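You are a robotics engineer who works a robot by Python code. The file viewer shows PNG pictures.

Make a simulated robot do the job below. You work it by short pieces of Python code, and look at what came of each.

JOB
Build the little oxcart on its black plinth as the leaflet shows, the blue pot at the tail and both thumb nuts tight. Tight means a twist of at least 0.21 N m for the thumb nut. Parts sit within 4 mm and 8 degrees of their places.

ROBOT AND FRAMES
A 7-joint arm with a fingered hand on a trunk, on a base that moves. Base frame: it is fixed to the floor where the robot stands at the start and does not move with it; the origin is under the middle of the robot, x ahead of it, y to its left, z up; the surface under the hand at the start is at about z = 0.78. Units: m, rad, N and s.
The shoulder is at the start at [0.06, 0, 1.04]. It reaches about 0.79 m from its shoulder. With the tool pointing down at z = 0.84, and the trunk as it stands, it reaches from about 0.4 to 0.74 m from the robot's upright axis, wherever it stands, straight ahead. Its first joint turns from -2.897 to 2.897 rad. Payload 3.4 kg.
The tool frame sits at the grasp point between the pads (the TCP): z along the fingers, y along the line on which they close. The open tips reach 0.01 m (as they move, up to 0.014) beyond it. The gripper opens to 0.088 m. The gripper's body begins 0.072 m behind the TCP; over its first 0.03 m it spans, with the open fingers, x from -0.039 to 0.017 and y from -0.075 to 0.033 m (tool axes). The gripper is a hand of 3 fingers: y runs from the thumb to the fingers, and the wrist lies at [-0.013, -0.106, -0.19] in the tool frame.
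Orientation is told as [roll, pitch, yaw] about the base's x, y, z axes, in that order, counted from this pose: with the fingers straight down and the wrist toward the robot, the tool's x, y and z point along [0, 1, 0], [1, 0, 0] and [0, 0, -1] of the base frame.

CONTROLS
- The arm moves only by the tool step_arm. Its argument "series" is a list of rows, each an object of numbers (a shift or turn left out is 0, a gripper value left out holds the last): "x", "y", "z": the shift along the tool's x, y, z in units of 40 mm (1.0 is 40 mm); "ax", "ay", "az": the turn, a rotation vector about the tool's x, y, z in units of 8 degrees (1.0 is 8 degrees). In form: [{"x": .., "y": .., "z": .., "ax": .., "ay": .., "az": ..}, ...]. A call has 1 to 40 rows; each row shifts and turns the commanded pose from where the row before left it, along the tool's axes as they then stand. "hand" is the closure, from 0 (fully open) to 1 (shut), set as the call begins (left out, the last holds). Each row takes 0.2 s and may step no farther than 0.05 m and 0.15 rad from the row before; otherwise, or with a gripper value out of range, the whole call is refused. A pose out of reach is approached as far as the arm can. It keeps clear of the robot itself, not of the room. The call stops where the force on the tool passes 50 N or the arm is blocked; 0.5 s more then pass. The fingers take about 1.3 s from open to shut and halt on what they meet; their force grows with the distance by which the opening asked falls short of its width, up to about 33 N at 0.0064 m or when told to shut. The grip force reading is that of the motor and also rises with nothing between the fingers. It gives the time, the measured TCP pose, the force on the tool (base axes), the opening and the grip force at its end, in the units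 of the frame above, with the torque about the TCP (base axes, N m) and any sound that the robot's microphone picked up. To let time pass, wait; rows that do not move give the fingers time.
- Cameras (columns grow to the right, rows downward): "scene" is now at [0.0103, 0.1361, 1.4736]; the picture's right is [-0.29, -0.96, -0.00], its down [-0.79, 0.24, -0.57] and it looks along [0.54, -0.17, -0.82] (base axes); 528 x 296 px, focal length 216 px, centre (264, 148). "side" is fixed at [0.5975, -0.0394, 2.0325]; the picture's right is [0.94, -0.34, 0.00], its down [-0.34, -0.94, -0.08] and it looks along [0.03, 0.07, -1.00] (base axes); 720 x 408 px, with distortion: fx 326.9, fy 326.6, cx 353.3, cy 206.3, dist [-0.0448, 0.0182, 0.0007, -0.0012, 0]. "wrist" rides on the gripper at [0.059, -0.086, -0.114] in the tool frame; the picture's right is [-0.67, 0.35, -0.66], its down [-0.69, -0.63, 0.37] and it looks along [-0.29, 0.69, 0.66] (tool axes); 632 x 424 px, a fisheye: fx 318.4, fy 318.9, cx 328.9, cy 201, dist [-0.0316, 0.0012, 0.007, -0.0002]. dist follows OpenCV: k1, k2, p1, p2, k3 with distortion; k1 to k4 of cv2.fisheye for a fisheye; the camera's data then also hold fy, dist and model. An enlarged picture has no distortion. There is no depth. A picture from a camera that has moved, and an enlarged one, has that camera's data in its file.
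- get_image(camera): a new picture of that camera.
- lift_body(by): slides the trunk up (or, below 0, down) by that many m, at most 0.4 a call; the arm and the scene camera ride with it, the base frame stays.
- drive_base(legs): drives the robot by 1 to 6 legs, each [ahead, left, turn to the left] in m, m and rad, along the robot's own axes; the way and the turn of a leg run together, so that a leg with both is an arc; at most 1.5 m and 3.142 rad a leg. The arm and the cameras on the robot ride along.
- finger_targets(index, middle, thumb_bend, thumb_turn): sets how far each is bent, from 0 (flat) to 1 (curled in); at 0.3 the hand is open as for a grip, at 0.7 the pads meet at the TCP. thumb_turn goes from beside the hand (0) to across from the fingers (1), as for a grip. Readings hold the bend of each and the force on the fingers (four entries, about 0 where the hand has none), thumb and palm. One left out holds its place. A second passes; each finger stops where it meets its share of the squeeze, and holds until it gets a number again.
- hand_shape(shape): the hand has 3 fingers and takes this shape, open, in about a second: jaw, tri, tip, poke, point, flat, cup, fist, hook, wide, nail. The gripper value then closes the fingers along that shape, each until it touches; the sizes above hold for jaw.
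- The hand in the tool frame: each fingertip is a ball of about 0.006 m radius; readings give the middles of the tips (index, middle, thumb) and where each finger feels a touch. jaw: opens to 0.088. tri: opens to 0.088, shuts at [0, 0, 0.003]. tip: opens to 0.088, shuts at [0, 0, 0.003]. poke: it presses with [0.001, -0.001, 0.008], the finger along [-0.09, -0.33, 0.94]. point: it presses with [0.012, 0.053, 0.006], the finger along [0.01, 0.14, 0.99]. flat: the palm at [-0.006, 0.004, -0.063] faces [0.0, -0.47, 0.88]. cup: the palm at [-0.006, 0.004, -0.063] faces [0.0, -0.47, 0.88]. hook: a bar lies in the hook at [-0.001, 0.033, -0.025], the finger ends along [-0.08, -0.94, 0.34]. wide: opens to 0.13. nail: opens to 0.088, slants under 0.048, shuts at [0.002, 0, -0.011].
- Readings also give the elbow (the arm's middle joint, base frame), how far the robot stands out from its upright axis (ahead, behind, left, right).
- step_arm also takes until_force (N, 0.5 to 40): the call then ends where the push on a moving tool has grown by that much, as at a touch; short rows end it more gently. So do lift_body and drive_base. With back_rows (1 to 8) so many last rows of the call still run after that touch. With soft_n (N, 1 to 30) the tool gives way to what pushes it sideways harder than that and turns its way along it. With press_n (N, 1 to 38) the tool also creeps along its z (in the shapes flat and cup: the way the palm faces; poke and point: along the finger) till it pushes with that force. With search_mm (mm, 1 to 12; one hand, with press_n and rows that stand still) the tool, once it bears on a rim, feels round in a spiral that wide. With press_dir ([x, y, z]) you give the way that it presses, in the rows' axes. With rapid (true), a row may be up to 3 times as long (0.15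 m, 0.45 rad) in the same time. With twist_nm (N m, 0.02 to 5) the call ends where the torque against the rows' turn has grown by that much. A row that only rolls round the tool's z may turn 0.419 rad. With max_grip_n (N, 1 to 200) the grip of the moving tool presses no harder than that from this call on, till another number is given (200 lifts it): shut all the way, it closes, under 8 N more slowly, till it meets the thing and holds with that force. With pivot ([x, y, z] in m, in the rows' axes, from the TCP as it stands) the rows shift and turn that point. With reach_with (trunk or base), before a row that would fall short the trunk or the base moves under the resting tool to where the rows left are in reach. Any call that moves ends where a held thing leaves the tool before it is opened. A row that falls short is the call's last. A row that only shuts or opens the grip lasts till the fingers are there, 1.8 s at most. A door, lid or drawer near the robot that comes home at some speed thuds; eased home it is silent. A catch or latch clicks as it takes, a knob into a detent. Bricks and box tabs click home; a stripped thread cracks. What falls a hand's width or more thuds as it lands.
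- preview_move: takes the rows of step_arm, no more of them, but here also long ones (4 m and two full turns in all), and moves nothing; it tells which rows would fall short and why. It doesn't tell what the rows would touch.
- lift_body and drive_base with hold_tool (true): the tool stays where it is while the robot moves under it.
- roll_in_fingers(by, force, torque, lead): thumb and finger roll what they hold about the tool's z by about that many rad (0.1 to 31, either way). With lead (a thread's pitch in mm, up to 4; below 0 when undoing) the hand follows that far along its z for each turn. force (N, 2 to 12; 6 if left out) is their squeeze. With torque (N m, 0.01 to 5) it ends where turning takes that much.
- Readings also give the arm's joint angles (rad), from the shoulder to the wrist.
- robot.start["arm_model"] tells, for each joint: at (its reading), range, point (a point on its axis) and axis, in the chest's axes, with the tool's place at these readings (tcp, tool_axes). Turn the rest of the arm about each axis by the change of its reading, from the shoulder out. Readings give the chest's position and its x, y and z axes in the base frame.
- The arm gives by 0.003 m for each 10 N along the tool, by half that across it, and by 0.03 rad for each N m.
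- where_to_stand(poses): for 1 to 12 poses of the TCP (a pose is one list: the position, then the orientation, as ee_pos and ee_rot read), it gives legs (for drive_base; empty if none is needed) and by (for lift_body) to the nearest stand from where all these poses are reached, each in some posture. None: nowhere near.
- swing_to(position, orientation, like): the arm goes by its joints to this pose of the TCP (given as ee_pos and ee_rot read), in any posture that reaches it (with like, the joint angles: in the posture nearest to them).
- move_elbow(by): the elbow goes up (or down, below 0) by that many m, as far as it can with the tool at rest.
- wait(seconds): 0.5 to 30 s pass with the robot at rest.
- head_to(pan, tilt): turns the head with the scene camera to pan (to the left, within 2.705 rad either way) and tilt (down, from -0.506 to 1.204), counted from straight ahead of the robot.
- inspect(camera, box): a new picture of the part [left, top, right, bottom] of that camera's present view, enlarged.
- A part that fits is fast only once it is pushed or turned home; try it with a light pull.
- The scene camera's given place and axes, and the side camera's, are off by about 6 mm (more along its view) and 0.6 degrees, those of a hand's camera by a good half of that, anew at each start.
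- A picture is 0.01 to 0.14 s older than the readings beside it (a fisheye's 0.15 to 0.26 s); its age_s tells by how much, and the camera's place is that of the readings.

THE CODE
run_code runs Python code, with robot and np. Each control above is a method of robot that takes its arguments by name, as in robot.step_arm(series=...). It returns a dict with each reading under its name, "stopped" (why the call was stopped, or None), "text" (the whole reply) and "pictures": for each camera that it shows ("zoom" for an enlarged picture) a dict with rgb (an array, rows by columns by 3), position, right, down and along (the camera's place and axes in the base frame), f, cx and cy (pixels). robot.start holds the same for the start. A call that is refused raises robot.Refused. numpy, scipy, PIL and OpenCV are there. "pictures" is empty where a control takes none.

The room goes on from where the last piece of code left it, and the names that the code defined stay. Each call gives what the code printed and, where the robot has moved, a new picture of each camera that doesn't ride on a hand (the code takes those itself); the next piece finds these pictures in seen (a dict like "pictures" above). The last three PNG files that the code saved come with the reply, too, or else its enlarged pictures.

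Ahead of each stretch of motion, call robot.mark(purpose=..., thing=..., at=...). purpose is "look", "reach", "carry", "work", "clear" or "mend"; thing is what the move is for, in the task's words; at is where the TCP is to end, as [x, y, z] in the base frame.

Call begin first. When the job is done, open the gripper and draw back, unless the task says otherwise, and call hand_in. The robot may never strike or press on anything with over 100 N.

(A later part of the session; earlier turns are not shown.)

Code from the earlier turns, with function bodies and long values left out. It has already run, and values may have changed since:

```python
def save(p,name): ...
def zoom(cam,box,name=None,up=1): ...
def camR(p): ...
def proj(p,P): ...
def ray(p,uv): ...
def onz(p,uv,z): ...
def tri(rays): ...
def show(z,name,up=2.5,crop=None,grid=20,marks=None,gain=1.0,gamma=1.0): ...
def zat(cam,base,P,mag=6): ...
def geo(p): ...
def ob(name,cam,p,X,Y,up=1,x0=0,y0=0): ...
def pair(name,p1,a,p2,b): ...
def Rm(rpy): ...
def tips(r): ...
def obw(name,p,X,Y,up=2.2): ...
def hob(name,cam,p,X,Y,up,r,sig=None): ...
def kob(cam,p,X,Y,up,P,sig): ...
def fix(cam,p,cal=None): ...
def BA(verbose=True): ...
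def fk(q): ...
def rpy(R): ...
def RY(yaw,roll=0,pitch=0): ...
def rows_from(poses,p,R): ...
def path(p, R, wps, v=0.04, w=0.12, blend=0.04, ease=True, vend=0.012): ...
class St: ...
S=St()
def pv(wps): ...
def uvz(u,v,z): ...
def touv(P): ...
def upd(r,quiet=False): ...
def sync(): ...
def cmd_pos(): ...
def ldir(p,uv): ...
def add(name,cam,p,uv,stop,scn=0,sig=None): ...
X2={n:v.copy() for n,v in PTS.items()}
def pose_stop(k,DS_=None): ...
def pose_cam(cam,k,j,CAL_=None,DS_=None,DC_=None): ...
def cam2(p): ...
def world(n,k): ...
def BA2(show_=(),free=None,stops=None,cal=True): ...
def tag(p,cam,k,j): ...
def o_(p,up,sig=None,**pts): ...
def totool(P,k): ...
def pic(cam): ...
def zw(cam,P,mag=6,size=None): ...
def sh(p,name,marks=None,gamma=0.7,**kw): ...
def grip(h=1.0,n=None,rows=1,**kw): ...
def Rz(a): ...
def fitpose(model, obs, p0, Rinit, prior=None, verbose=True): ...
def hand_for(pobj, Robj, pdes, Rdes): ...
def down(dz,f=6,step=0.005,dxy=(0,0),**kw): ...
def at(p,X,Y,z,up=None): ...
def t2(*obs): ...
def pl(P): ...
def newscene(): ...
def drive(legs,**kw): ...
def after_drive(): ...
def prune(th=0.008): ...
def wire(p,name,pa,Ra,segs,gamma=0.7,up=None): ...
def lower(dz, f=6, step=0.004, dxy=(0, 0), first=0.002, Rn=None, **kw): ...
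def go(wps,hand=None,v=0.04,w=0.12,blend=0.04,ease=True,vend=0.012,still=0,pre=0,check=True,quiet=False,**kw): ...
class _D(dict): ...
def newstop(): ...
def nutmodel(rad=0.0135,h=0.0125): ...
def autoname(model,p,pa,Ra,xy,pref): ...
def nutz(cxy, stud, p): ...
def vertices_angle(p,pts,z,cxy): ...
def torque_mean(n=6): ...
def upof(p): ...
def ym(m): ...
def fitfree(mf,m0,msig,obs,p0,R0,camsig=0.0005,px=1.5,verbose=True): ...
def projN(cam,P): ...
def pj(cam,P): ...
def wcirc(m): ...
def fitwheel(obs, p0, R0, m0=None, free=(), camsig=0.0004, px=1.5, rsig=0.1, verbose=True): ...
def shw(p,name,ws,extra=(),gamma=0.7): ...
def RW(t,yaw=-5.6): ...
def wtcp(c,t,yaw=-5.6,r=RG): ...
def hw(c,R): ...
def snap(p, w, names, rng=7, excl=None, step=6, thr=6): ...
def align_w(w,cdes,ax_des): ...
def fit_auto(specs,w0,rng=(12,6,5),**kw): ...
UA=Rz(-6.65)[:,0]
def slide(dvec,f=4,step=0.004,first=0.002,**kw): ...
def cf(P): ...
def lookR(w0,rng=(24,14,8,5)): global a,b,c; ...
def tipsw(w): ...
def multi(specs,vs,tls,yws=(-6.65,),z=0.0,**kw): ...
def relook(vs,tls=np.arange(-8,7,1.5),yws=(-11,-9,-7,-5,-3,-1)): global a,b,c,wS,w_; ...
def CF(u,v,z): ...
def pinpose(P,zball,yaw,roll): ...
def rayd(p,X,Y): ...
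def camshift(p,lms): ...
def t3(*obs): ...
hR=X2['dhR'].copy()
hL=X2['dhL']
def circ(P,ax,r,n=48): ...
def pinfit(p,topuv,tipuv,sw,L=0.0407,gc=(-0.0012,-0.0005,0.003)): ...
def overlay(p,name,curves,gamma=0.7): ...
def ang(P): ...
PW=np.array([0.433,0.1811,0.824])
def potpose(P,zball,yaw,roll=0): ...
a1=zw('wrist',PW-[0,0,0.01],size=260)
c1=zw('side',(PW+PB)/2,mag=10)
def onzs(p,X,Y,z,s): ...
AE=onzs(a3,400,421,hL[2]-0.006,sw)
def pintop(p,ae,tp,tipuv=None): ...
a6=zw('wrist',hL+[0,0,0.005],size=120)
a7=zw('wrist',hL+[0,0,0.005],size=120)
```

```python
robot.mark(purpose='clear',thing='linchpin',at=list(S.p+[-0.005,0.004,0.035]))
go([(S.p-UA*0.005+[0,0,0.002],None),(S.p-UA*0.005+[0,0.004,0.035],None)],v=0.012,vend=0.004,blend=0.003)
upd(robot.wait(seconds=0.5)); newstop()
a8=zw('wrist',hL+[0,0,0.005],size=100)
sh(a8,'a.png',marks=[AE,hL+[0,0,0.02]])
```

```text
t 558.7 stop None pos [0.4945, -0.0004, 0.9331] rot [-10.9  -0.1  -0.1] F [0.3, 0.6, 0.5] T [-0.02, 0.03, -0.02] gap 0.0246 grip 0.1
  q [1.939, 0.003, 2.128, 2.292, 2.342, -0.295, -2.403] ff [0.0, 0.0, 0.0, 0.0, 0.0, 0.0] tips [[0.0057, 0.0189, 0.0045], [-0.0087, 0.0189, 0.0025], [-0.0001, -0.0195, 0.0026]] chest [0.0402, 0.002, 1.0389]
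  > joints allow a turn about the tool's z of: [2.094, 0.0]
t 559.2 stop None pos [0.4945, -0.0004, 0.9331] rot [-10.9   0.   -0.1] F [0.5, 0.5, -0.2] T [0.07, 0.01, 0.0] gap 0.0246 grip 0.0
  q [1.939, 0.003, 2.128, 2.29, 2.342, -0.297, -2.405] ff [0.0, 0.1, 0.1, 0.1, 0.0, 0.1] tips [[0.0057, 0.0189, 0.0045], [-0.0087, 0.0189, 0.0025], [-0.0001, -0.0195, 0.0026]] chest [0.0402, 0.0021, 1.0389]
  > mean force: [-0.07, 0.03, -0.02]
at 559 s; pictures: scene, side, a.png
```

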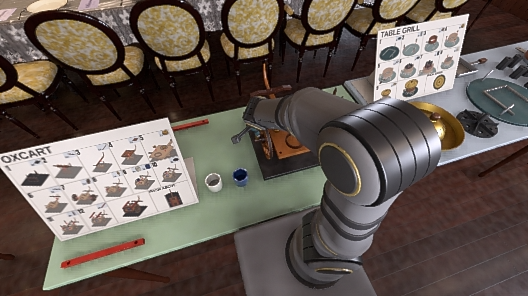

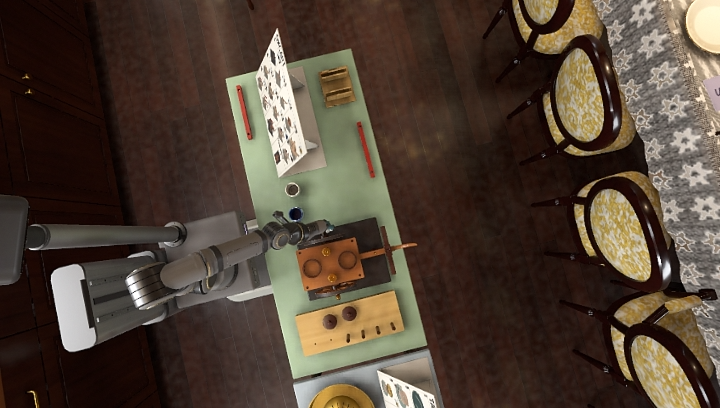

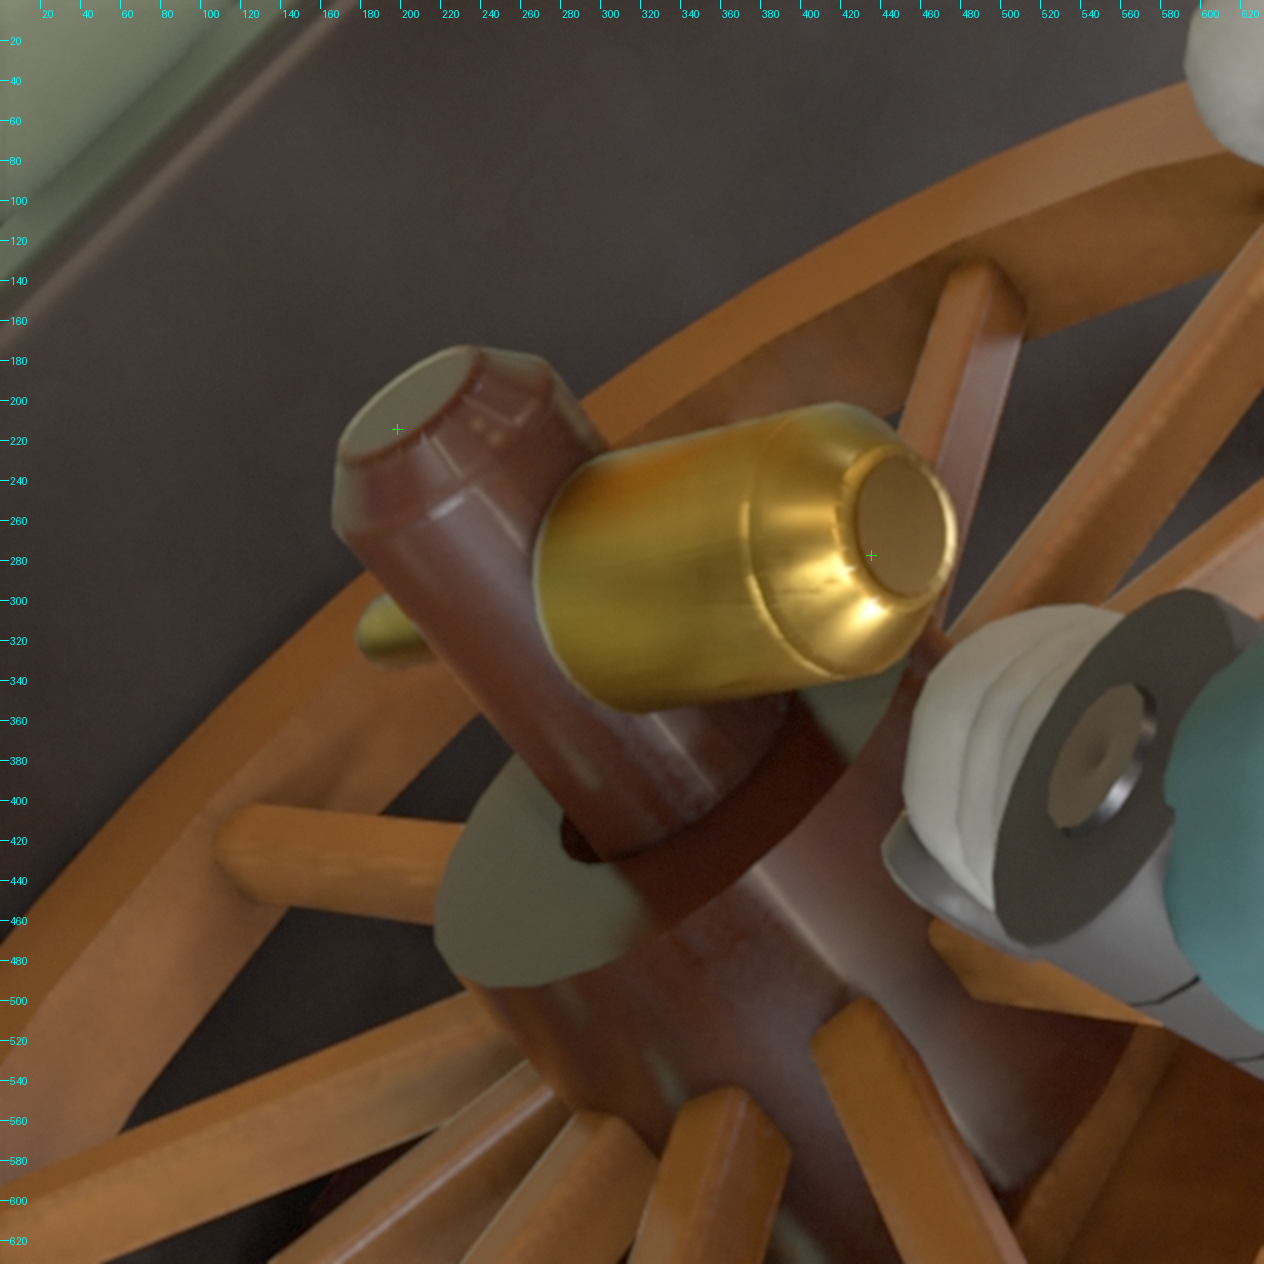

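```python
pintop(a8,(408,405),(901,525),(390,633))
def fitcirc(P):
    P=np.array(P); A=np.c_[2*P[:,:2],np.ones(len(P))]; s=np.linalg.lstsq(A,(P[:,:2]**2).sum(1),rcond=None)[0]
    return np.array([s[0],s[1],P[0,2]]),np.sqrt(s[2]+s[0]**2+s[1]**2)
print(fitcirc([at(a1,x,y,0.8235) for x,y in [(623,480),(745,327),(897,505),(760,656),(660,372),(850,378),(665,605)]]))
print(fitcirc([at(a1,x,y,0.8235) for x,y in [(1005,870),(1098,703),(1204,890),(1112,1047),(1030,750),(1170,760),(1035,990),(1185,990)]]))
print(fitcirc([at(c1,x,y,0.8235) for x,y in [(615,660),(757,520),(894,660),(752,798)]]))
pg,Rg=potpose(PW,0.811,-3)
robot.mark(purpose='reach',thing='white pot',at=list(pg))
go([(np.array([0.462,0.11,0.925]),RY(-1,-4)),(pg+[0,0,0.05],Rg),(pg,Rg)],hand=0.1,v=0.03,blend=0.02,vend=0.008)
grip(1.0,n=12)
```

```text
shift [-0.0012 -0.0005 -0.0004] top u,v 1.31 -0.87
tip u,v -1.78 -1.26
(array([0.4343, 0.1799, 0.8235]), np.float64(0.026386922014968506))
(array([0.4163, 0.0877, 0.8235]), np.float64(0.026318763727926103))
(array([0.4148, 0.0903, 0.8235]), np.float64(0.025855595539656707))
t 562.0 stop None pos [0.4343, 0.1828, 0.815] rot [-0.2 -0.1 -2.9] F [0.1, -0.7, -0.4] T [-0.01, 0.01, -0.05] gap 0.0797 grip 0.0
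  q [1.443, -0.628, 2.168, 2.327, 2.25, 0.019, -1.349] ff [0.1, 0.0, 0.0, 0.0, 0.0, 0.0] tips [[0.0048, 0.0453, 0.0035], [-0.0089, 0.0468, 0.0032], [0.0005, -0.0474, 0.0019]] chest [0.0401, 0.0026, 1.0395]
  > joints allow a turn about the tool's z of: [1.047, -2.967]
t 564.0 stop None pos [0.4344, 0.1826, 0.8151] rot [-0.2 -0.2 -2.8] F [-0.7, 0.2, 1.2] T [-0.01, 0.01, 0.03] gap 0.0477 grip 11.2
  q [1.443, -0.628, 2.168, 2.327, 2.25, 0.019, -1.351] ff [0.8, 0.1, 0.0, 0.1, 1.0, 0.1] tips [[0.0052, 0.0284, 0.0039], [-0.0085, 0.028, 0.0035], [0.0002, -0.0331, 0.003]] chest [0.0401, 0.0026, 1.0395]
  > mean force: [-0.05, 0.0, 0.09]
  > touch: [[0.0058, 0.0229, 0.0035], -, [-0.0001, -0.0268, 0.0029]]
  > joints allow a turn about the tool's z of: [1.047, -2.967]
at 564 s; pictures: scene, side
```

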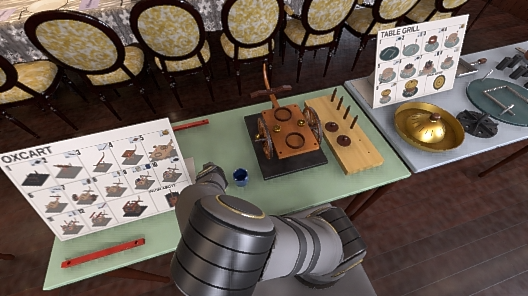

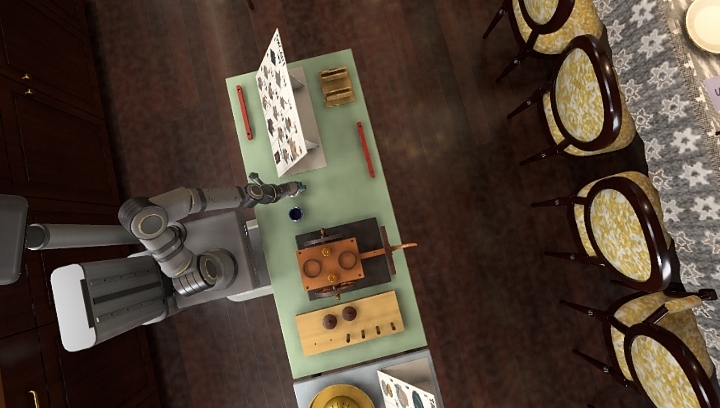

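```python
upd(robot.wait(seconds=0.6)); newstop()
a2=zw('wrist',PW-[0,0,0.02],size=260); sh(a2,'a.png',marks=[PW])
```

```text
t 564.6 stop None pos [0.4344, 0.1826, 0.815] rot [-0.2 -0.2 -2.8] F [0.0, 0.5, -0.3] T [-0.03, 0.02, 0.0] gap 0.0436 grip 12.1
  q [1.443, -0.628, 2.168, 2.327, 2.25, 0.021, -1.351] ff [7.2, 4.0, 0.0, 0.0, 11.1, 0.0] tips [[0.0046, 0.0269, 0.0032], [-0.0094, 0.0259, 0.0023], [0.0003, -0.0302, 0.0026]] chest [0.0401, 0.0026, 1.0395]
  > mean force: [0.2, 0.24, 0.15]
  > touch: [[0.0044, 0.0246, 0.0025], [-0.0081, 0.0224, 0.0025], [-0.0002, -0.0266, 0.0023]]
at 565 s; pictures: scene, side, a.png
```

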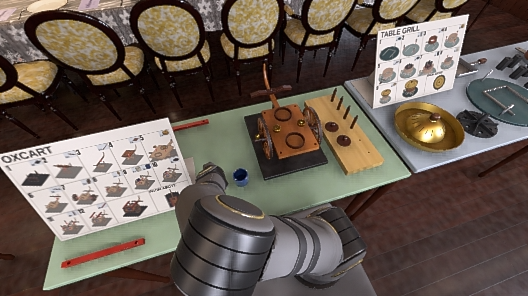

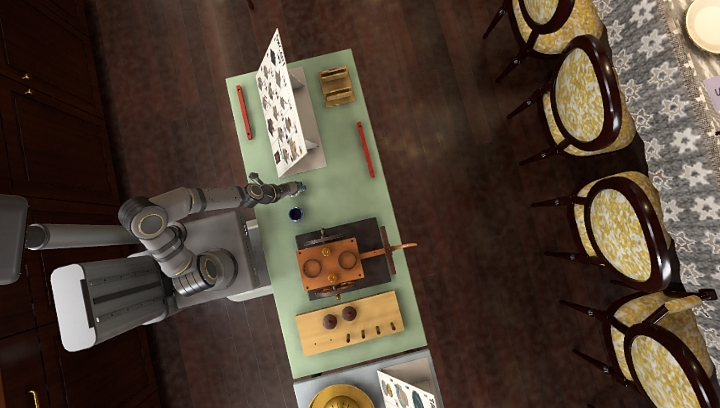

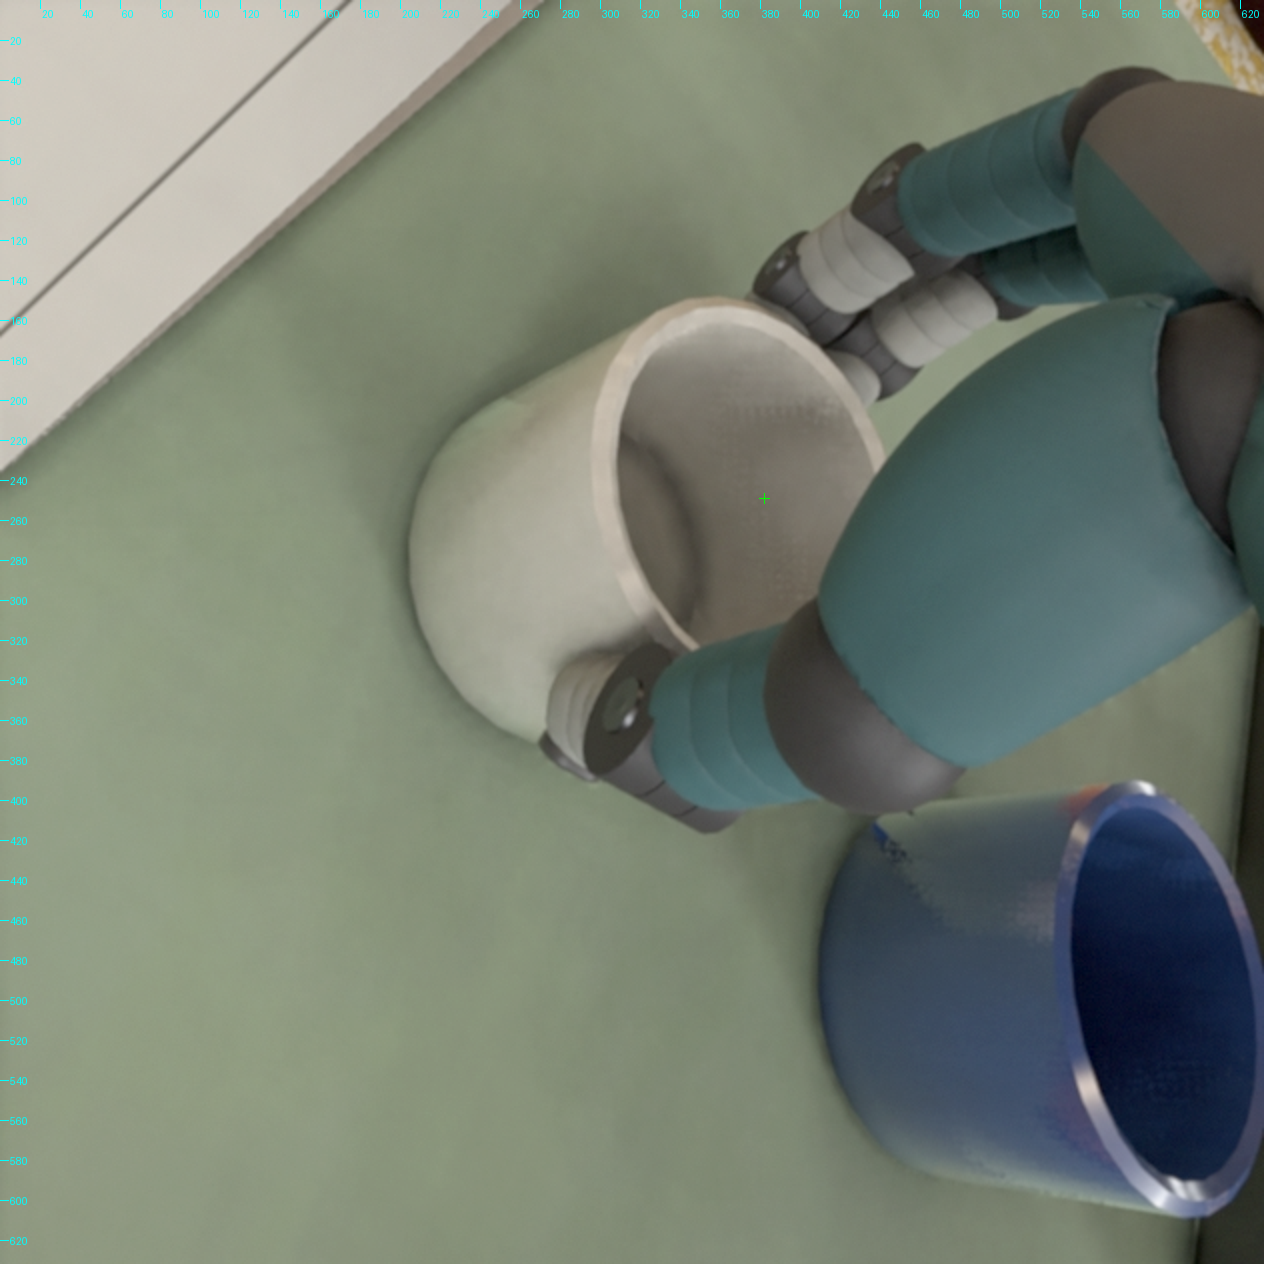

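```python
print({k:np.round(X2[k],4) for k in ['ringN','ringF','cringN','cringF']})
UB=np.array([np.cos(np.radians(-7.15)),np.sin(np.radians(-7.15)),0]); VB=np.cross([0,0,1.],UB); CB=np.array([0.4808,-0.1192,0.9035])
RF=CB+UB*0.062; RN=CB-UB*0.062; print(RF,RN)
dzp=S.p[2]-0.780
ph,Rh=potpose(RF,0.924+0.031,-7)
robot.mark(purpose='carry',thing='white pot',at=list(ph-[0,0,0.02]))
go([(S.p+[0,0,0.06],None),(np.array([0.455,0.09,1.015]),RY(-4)),(ph+[-0.01,0.02,0.06],Rh),(ph,Rh)],v=0.035,blend=0.03,vend=0.008)
upd(robot.wait(seconds=0.5)); newstop()
a3=zw('wrist',RF+[0,0,0.03],size=240); b3=zw('side',RF+[0,0,0.02],mag=12); c3=zw('scene',RF+[0,0,0.02],mag=8)
z=np.array([0,0,1.])
cv=[circ(RF+[0,0,0.0085],z,0.0275),circ(RF+[0,0,0.0085],z,0.032),circ(RF+[0,0,0.0205],z,0.026),circ(RF+[0,0,0.0645],z,0.026)]
overlay(a3,'a.png',cv); overlay(b3,'b.png',cv); overlay(c3,'c.png',cv)
```

```text
{'ringN': array([0.5274, 0.1193, 0.8033]), 'ringF': array([0.6503, 0.1056, 0.8034]), 'cringN': array([ 0.4245, -0.112 ,  0.913 ]), 'cringF': array([ 0.5475, -0.1257,  0.9129])}
[ 0.5423 -0.1269  0.9035] [ 0.4193 -0.1115  0.9035]
t 568.7 stop None pos [0.5426, -0.1257, 0.9585] rot [ 0.  -0.3 -6.9] F [0.2, 0.1, -0.3] T [0.01, -0.02, -0.03] gap 0.0423 grip 11.9
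  q [1.443, 0.791, 1.524, 1.976, 1.906, -0.691, -2.491] ff [7.8, 3.7, 0.0, 0.1, 11.6, 0.0] tips [[0.0051, 0.0266, 0.0042], [-0.0094, 0.0259, 0.0023], [0.0002, -0.03, 0.0026]] chest [0.0392, 0.0011, 1.0396]
  > touch: [[0.0052, 0.0222, 0.004], [-0.0079, 0.0223, 0.0029], [-0.0011, -0.027, 0.0031]]
  > joints allow a turn about the tool's z of: [2.618, -0.349]
t 569.2 stop None pos [0.5422, -0.1257, 0.9582] rot [ 0.  -0.3 -6.9] F [0.2, -0.2, -1.3] T [0.0, 0.0, -0.01] gap 0.0423 grip 11.9
  q [1.445, 0.789, 1.525, 1.977, 1.904, -0.689, -2.489] ff [7.7, 3.7, 0.0, 0.0, 11.6, 0.0] tips [[0.0051, 0.0266, 0.0042], [-0.0094, 0.0259, 0.0023], [0.0002, -0.03, 0.0026]] chest [0.0392, 0.0011, 1.0396]
  > mean force: [-0.35, 0.04, -0.7]
  > touch: [[0.0049, 0.0229, 0.0038], [-0.0073, 0.0221, 0.0033], [-0.0002, -0.0267, 0.0032]]
at 569 s; pictures: scene, side, a.png, b.png, c.png
```

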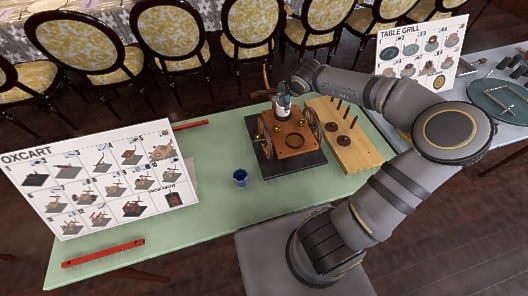

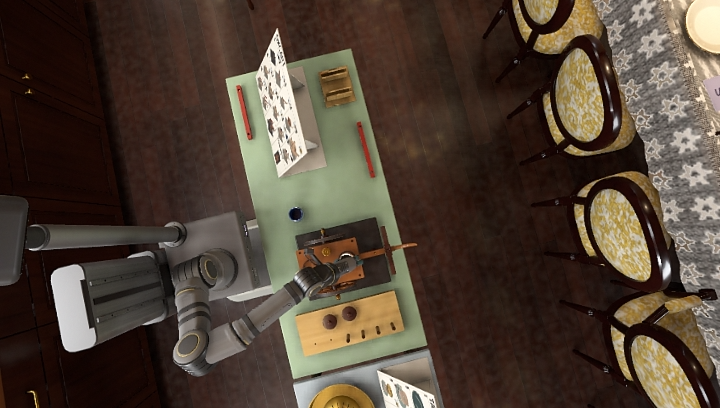

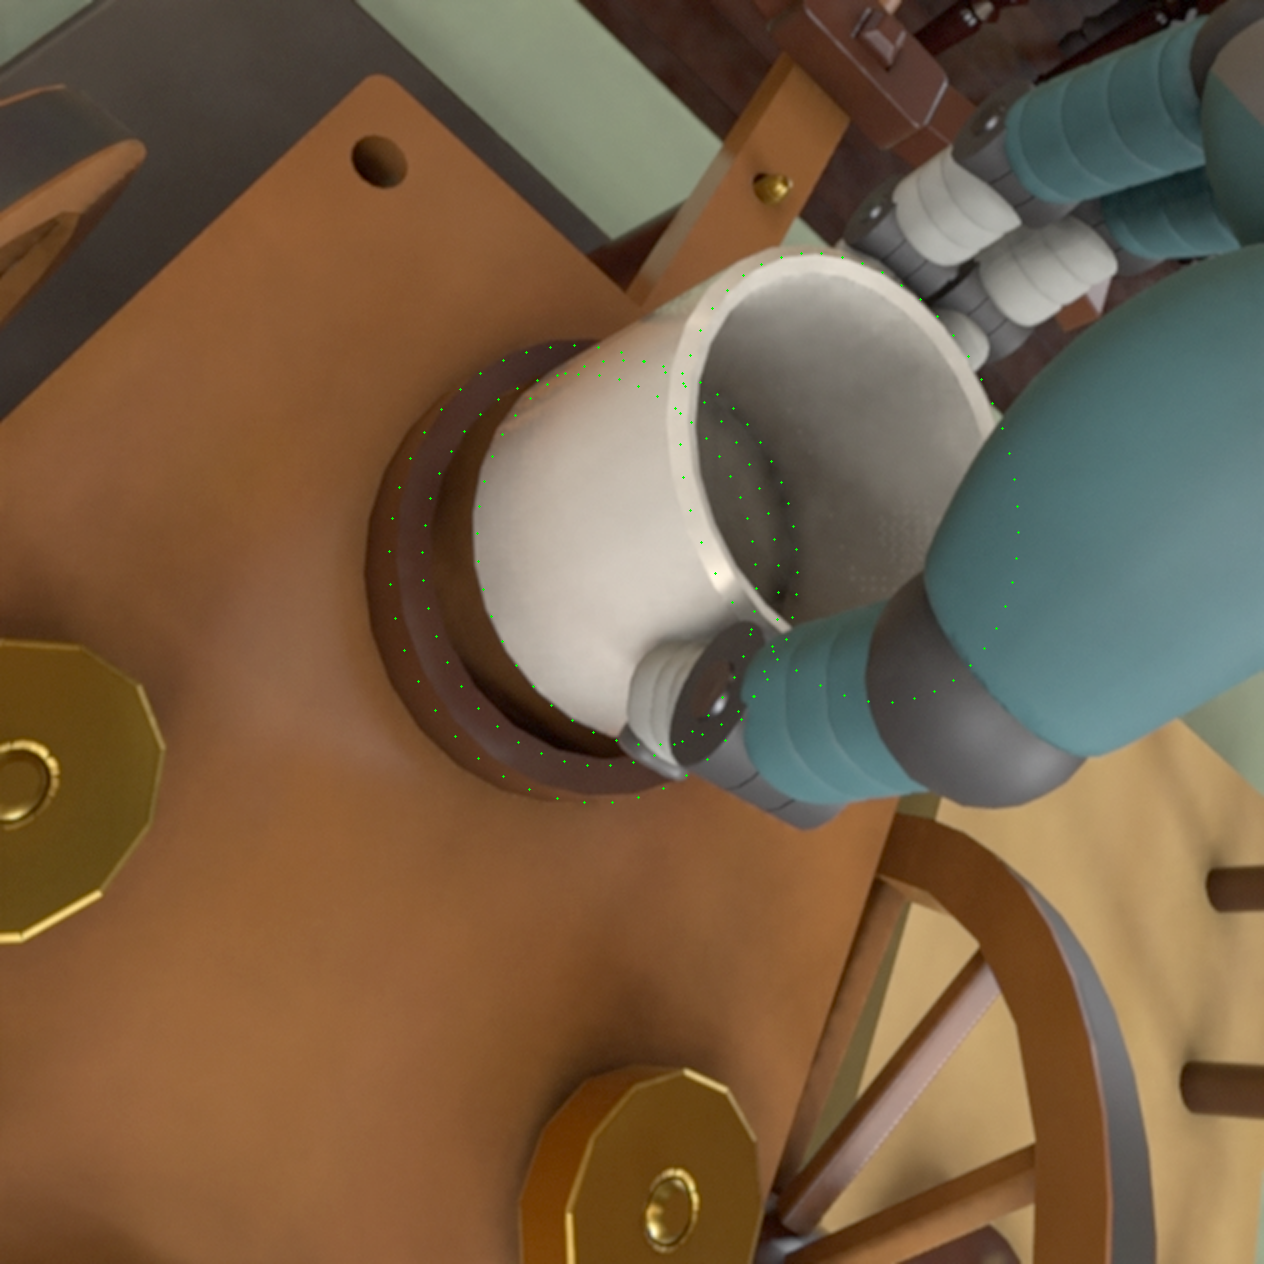

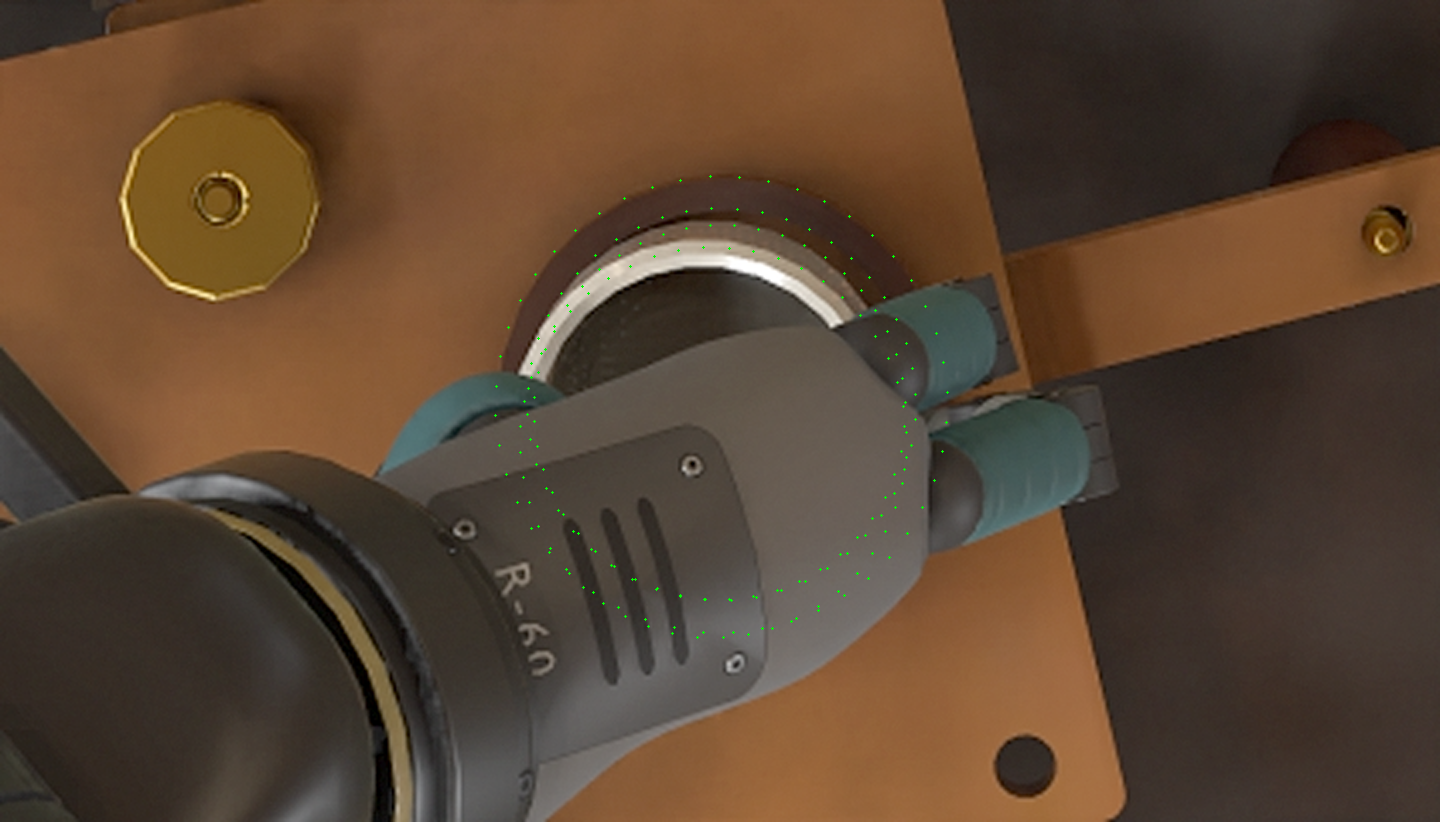

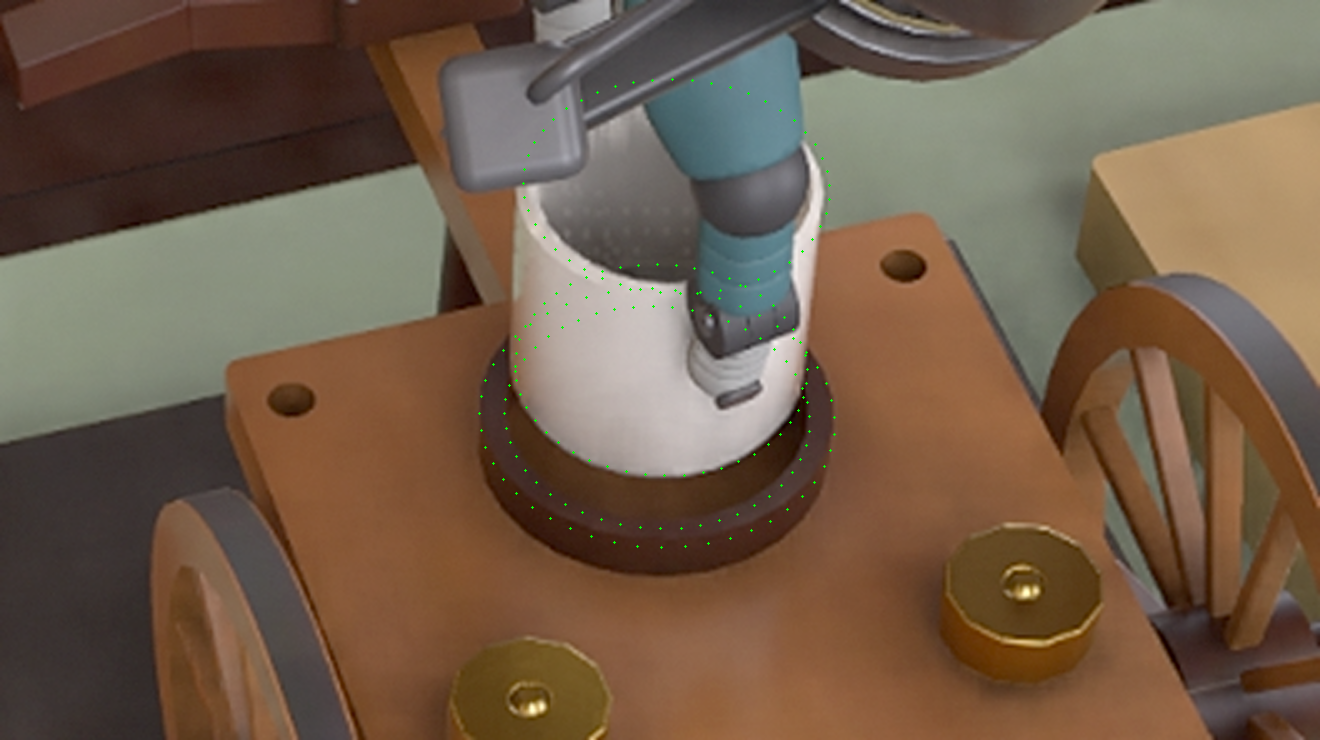

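```python
r=lower(0.0235,f=3,step=0.004,dxy=(0.0005,-0.0006))
upd(robot.wait(seconds=0.5)); newstop()
c3=zw('scene',RF+[0,0,0.02],mag=8)
cv=[circ(RF+[0,0,0.0085],z,0.0275),circ(RF+[0,0,0.044],z,0.026)]
overlay(c3,'c.png',cv)
```

```text
t 571.4 stop stopped in row 7: the force on the tool changed by as much as was asked; the commanded pose now lies on the row's line, as far along as the tool got pos [0.5419, -0.1255, 0.9382] rot [ 0.  -0.3 -6.9] F [0.8, -1.3, 1.6] T [-0.02, 0.0, 0.01] gap 0.0423 grip 12.0
  q [1.41, 0.777, 1.45, 2.0, 1.862, -0.627, -2.443] ff [8.1, 4.1, 0.1, 0.1, 11.4, 0.0] tips [[0.0051, 0.0266, 0.0042], [-0.0094, 0.0259, 0.0023], [0.0002, -0.03, 0.0026]] chest [0.0391, 0.0011, 1.0397]
  > touch: [[0.004, 0.0231, 0.0042], [-0.0067, 0.0226, 0.0033], [-0.0004, -0.0276, 0.0029]]
  > joints allow a turn about the tool's z of: [2.618, -0.349]
  > stopped in row 7: the force on the tool changed by as much as was asked; the commanded pose now lies on the row's line, as far along as the tool got
cmd [ 0.5439 -0.1258  0.9375] [-9.8331  3.08    8.7296]
t 571.9 stop None pos [0.5419, -0.1255, 0.9382] rot [ 0.  -0.3 -6.9] F [0.9, -1.3, 1.9] T [0.0, 0.02, 0.0] gap 0.0423 grip 12.5
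  q [1.41, 0.777, 1.45, 2.0, 1.862, -0.627, -2.443] ff [8.1, 4.2, 0.1, 0.0, 11.3, 0.1] tips [[0.0051, 0.0266, 0.0042], [-0.0094, 0.0259, 0.0023], [0.0002, -0.03, 0.0026]] chest [0.0392, 0.0011, 1.0397]
  > mean force: [1.09, -0.69, 1.66]
  > touch: [[0.0047, 0.0228, 0.0037], [-0.0079, 0.0219, 0.0028], [0.0, -0.0272, 0.0028]]
at 572 s; pictures: scene, side, c.png
```

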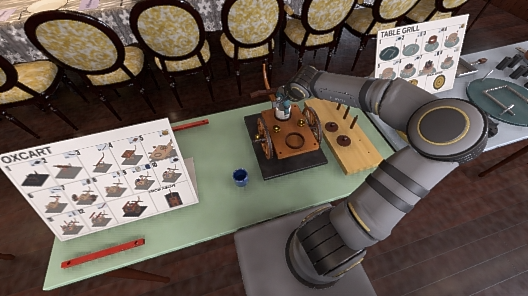

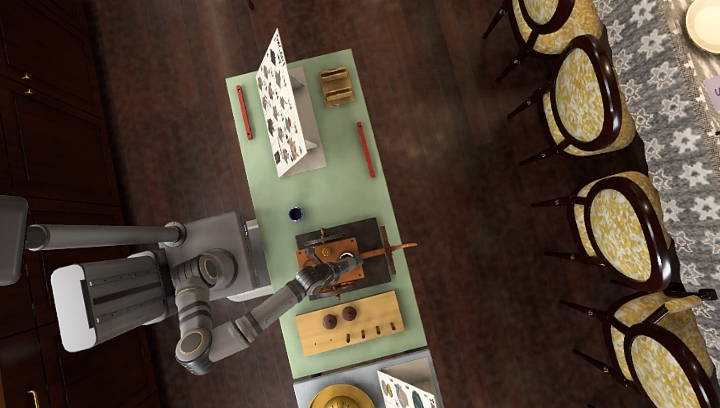

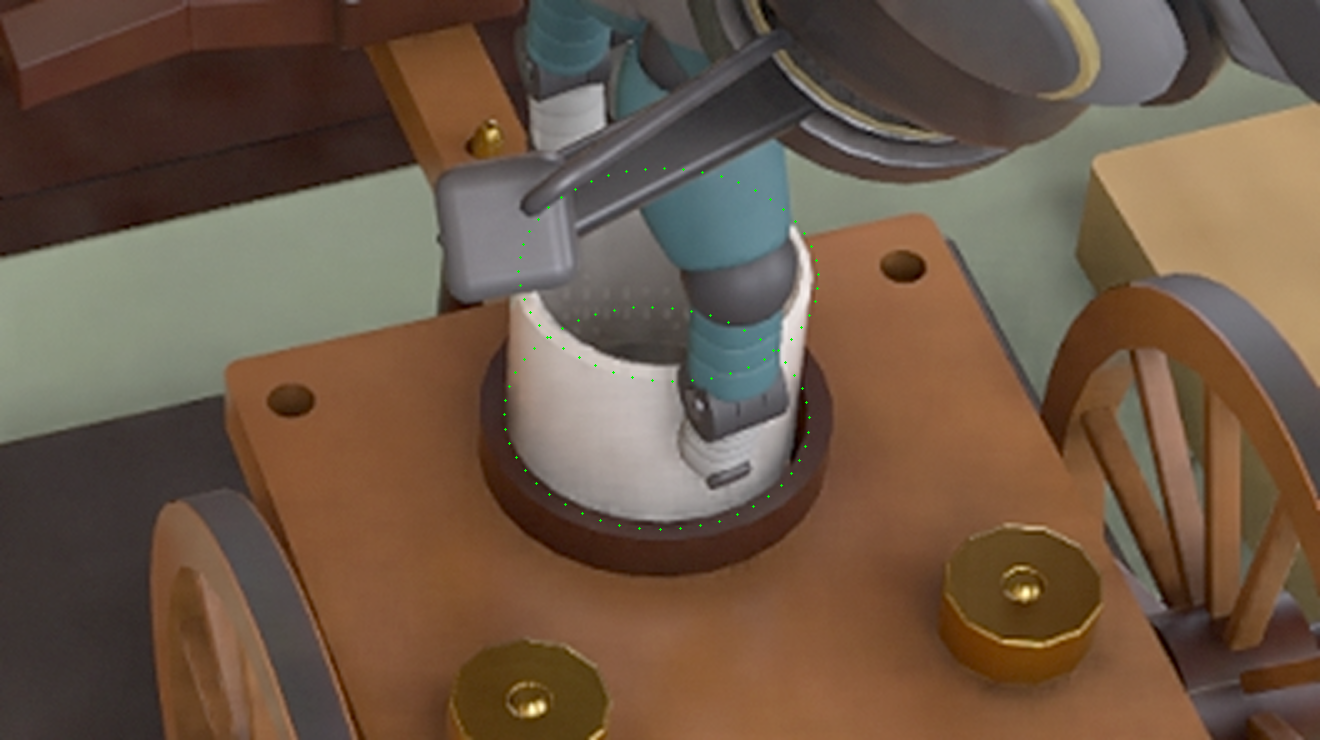

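```python
robot.mark(purpose='clear',thing='white pot',at=list(S.p+[0,0,0.045]))
grip(0.12,rows=1)
PB=np.array([0.4150,0.0900,0.824])
pg,Rg=potpose(PB,0.811,-33)
robot.mark(purpose='reach',thing='blue pot',at=list(pg))
go([(S.p+[0,0,0.055],None),(np.array([0.445,0.07,1.0]),RY(-28)),(pg+[0,0,0.06],Rg),(pg,Rg)],v=0.035,blend=0.025,vend=0.008)
upd(robot.wait(seconds=0.5)); newstop()
a1=zw('wrist',PB-[0,0,0.02],size=260); b1=zw('side',CB,mag=5)
overlay(a1,'a.png',[circ(PB,z,0.026),circ(PB-[0,0,0.044],z,0.026)]); sh(b1,'b.png',marks=[hL+[0,0,0.02],hR+[0,0,0.02],RF+[0,0,0.044]])
```

```text
t 573.6 stop None pos [0.5418, -0.1253, 0.9378] rot [ 0.  -0.3 -6.9] F [0.2, -0.2, 0.1] T [0.02, 0.01, 0.0] gap 0.0788 grip 0.1
  q [1.41, 0.777, 1.449, 2.002, 1.861, -0.625, -2.443] ff [0.0, 0.1, 0.0, 0.0, 0.0, 0.0] tips [[0.0053, 0.0451, 0.0042], [-0.0102, 0.0445, 0.0036], [-0.0003, -0.0445, 0.0034]] chest [0.0392, 0.0012, 1.0397]
  > mean force: [0.41, -0.2, 0.52]
  > joints allow a turn about the tool's z of: [2.618, -0.349]
t 577.5 stop None pos [0.4159, 0.0918, 0.8128] rot [  0.   -0.2 -32.8] F [0.2, -1.0, 0.0] T [0.01, -0.01, 0.0] gap 0.0788 grip 0.0
  q [1.555, -0.51, 2.22, 2.44, 2.192, -0.26, -0.979] ff [0.0, 0.0, 0.0, 0.0, 0.1, 0.1] tips [[0.0053, 0.0451, 0.0042], [-0.0102, 0.0445, 0.0036], [-0.0003, -0.0445, 0.0034]] chest [0.0395, 0.002, 1.039]
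  > joints allow a turn about the tool's z of: [0.873, -0.349]
t 578.0 stop None pos [0.4158, 0.0917, 0.8129] rot [  0.   -0.2 -32.8] F [-0.1, -0.7, 0.4] T [-0.02, -0.03, -0.02] gap 0.0788 grip 0.1
  q [1.555, -0.508, 2.218, 2.442, 2.192, -0.26, -0.979] ff [0.0, 0.0, 0.0, 0.1, 0.1, 0.0] tips [[0.0053, 0.0451, 0.0042], [-0.0102, 0.0445, 0.0036], [-0.0003, -0.0445, 0.0034]] chest [0.0395, 0.0019, 1.039]
  > mean force: [0.26, -0.23, -0.18]
at 578 s; pictures: scene, side, a.png, b.png
```

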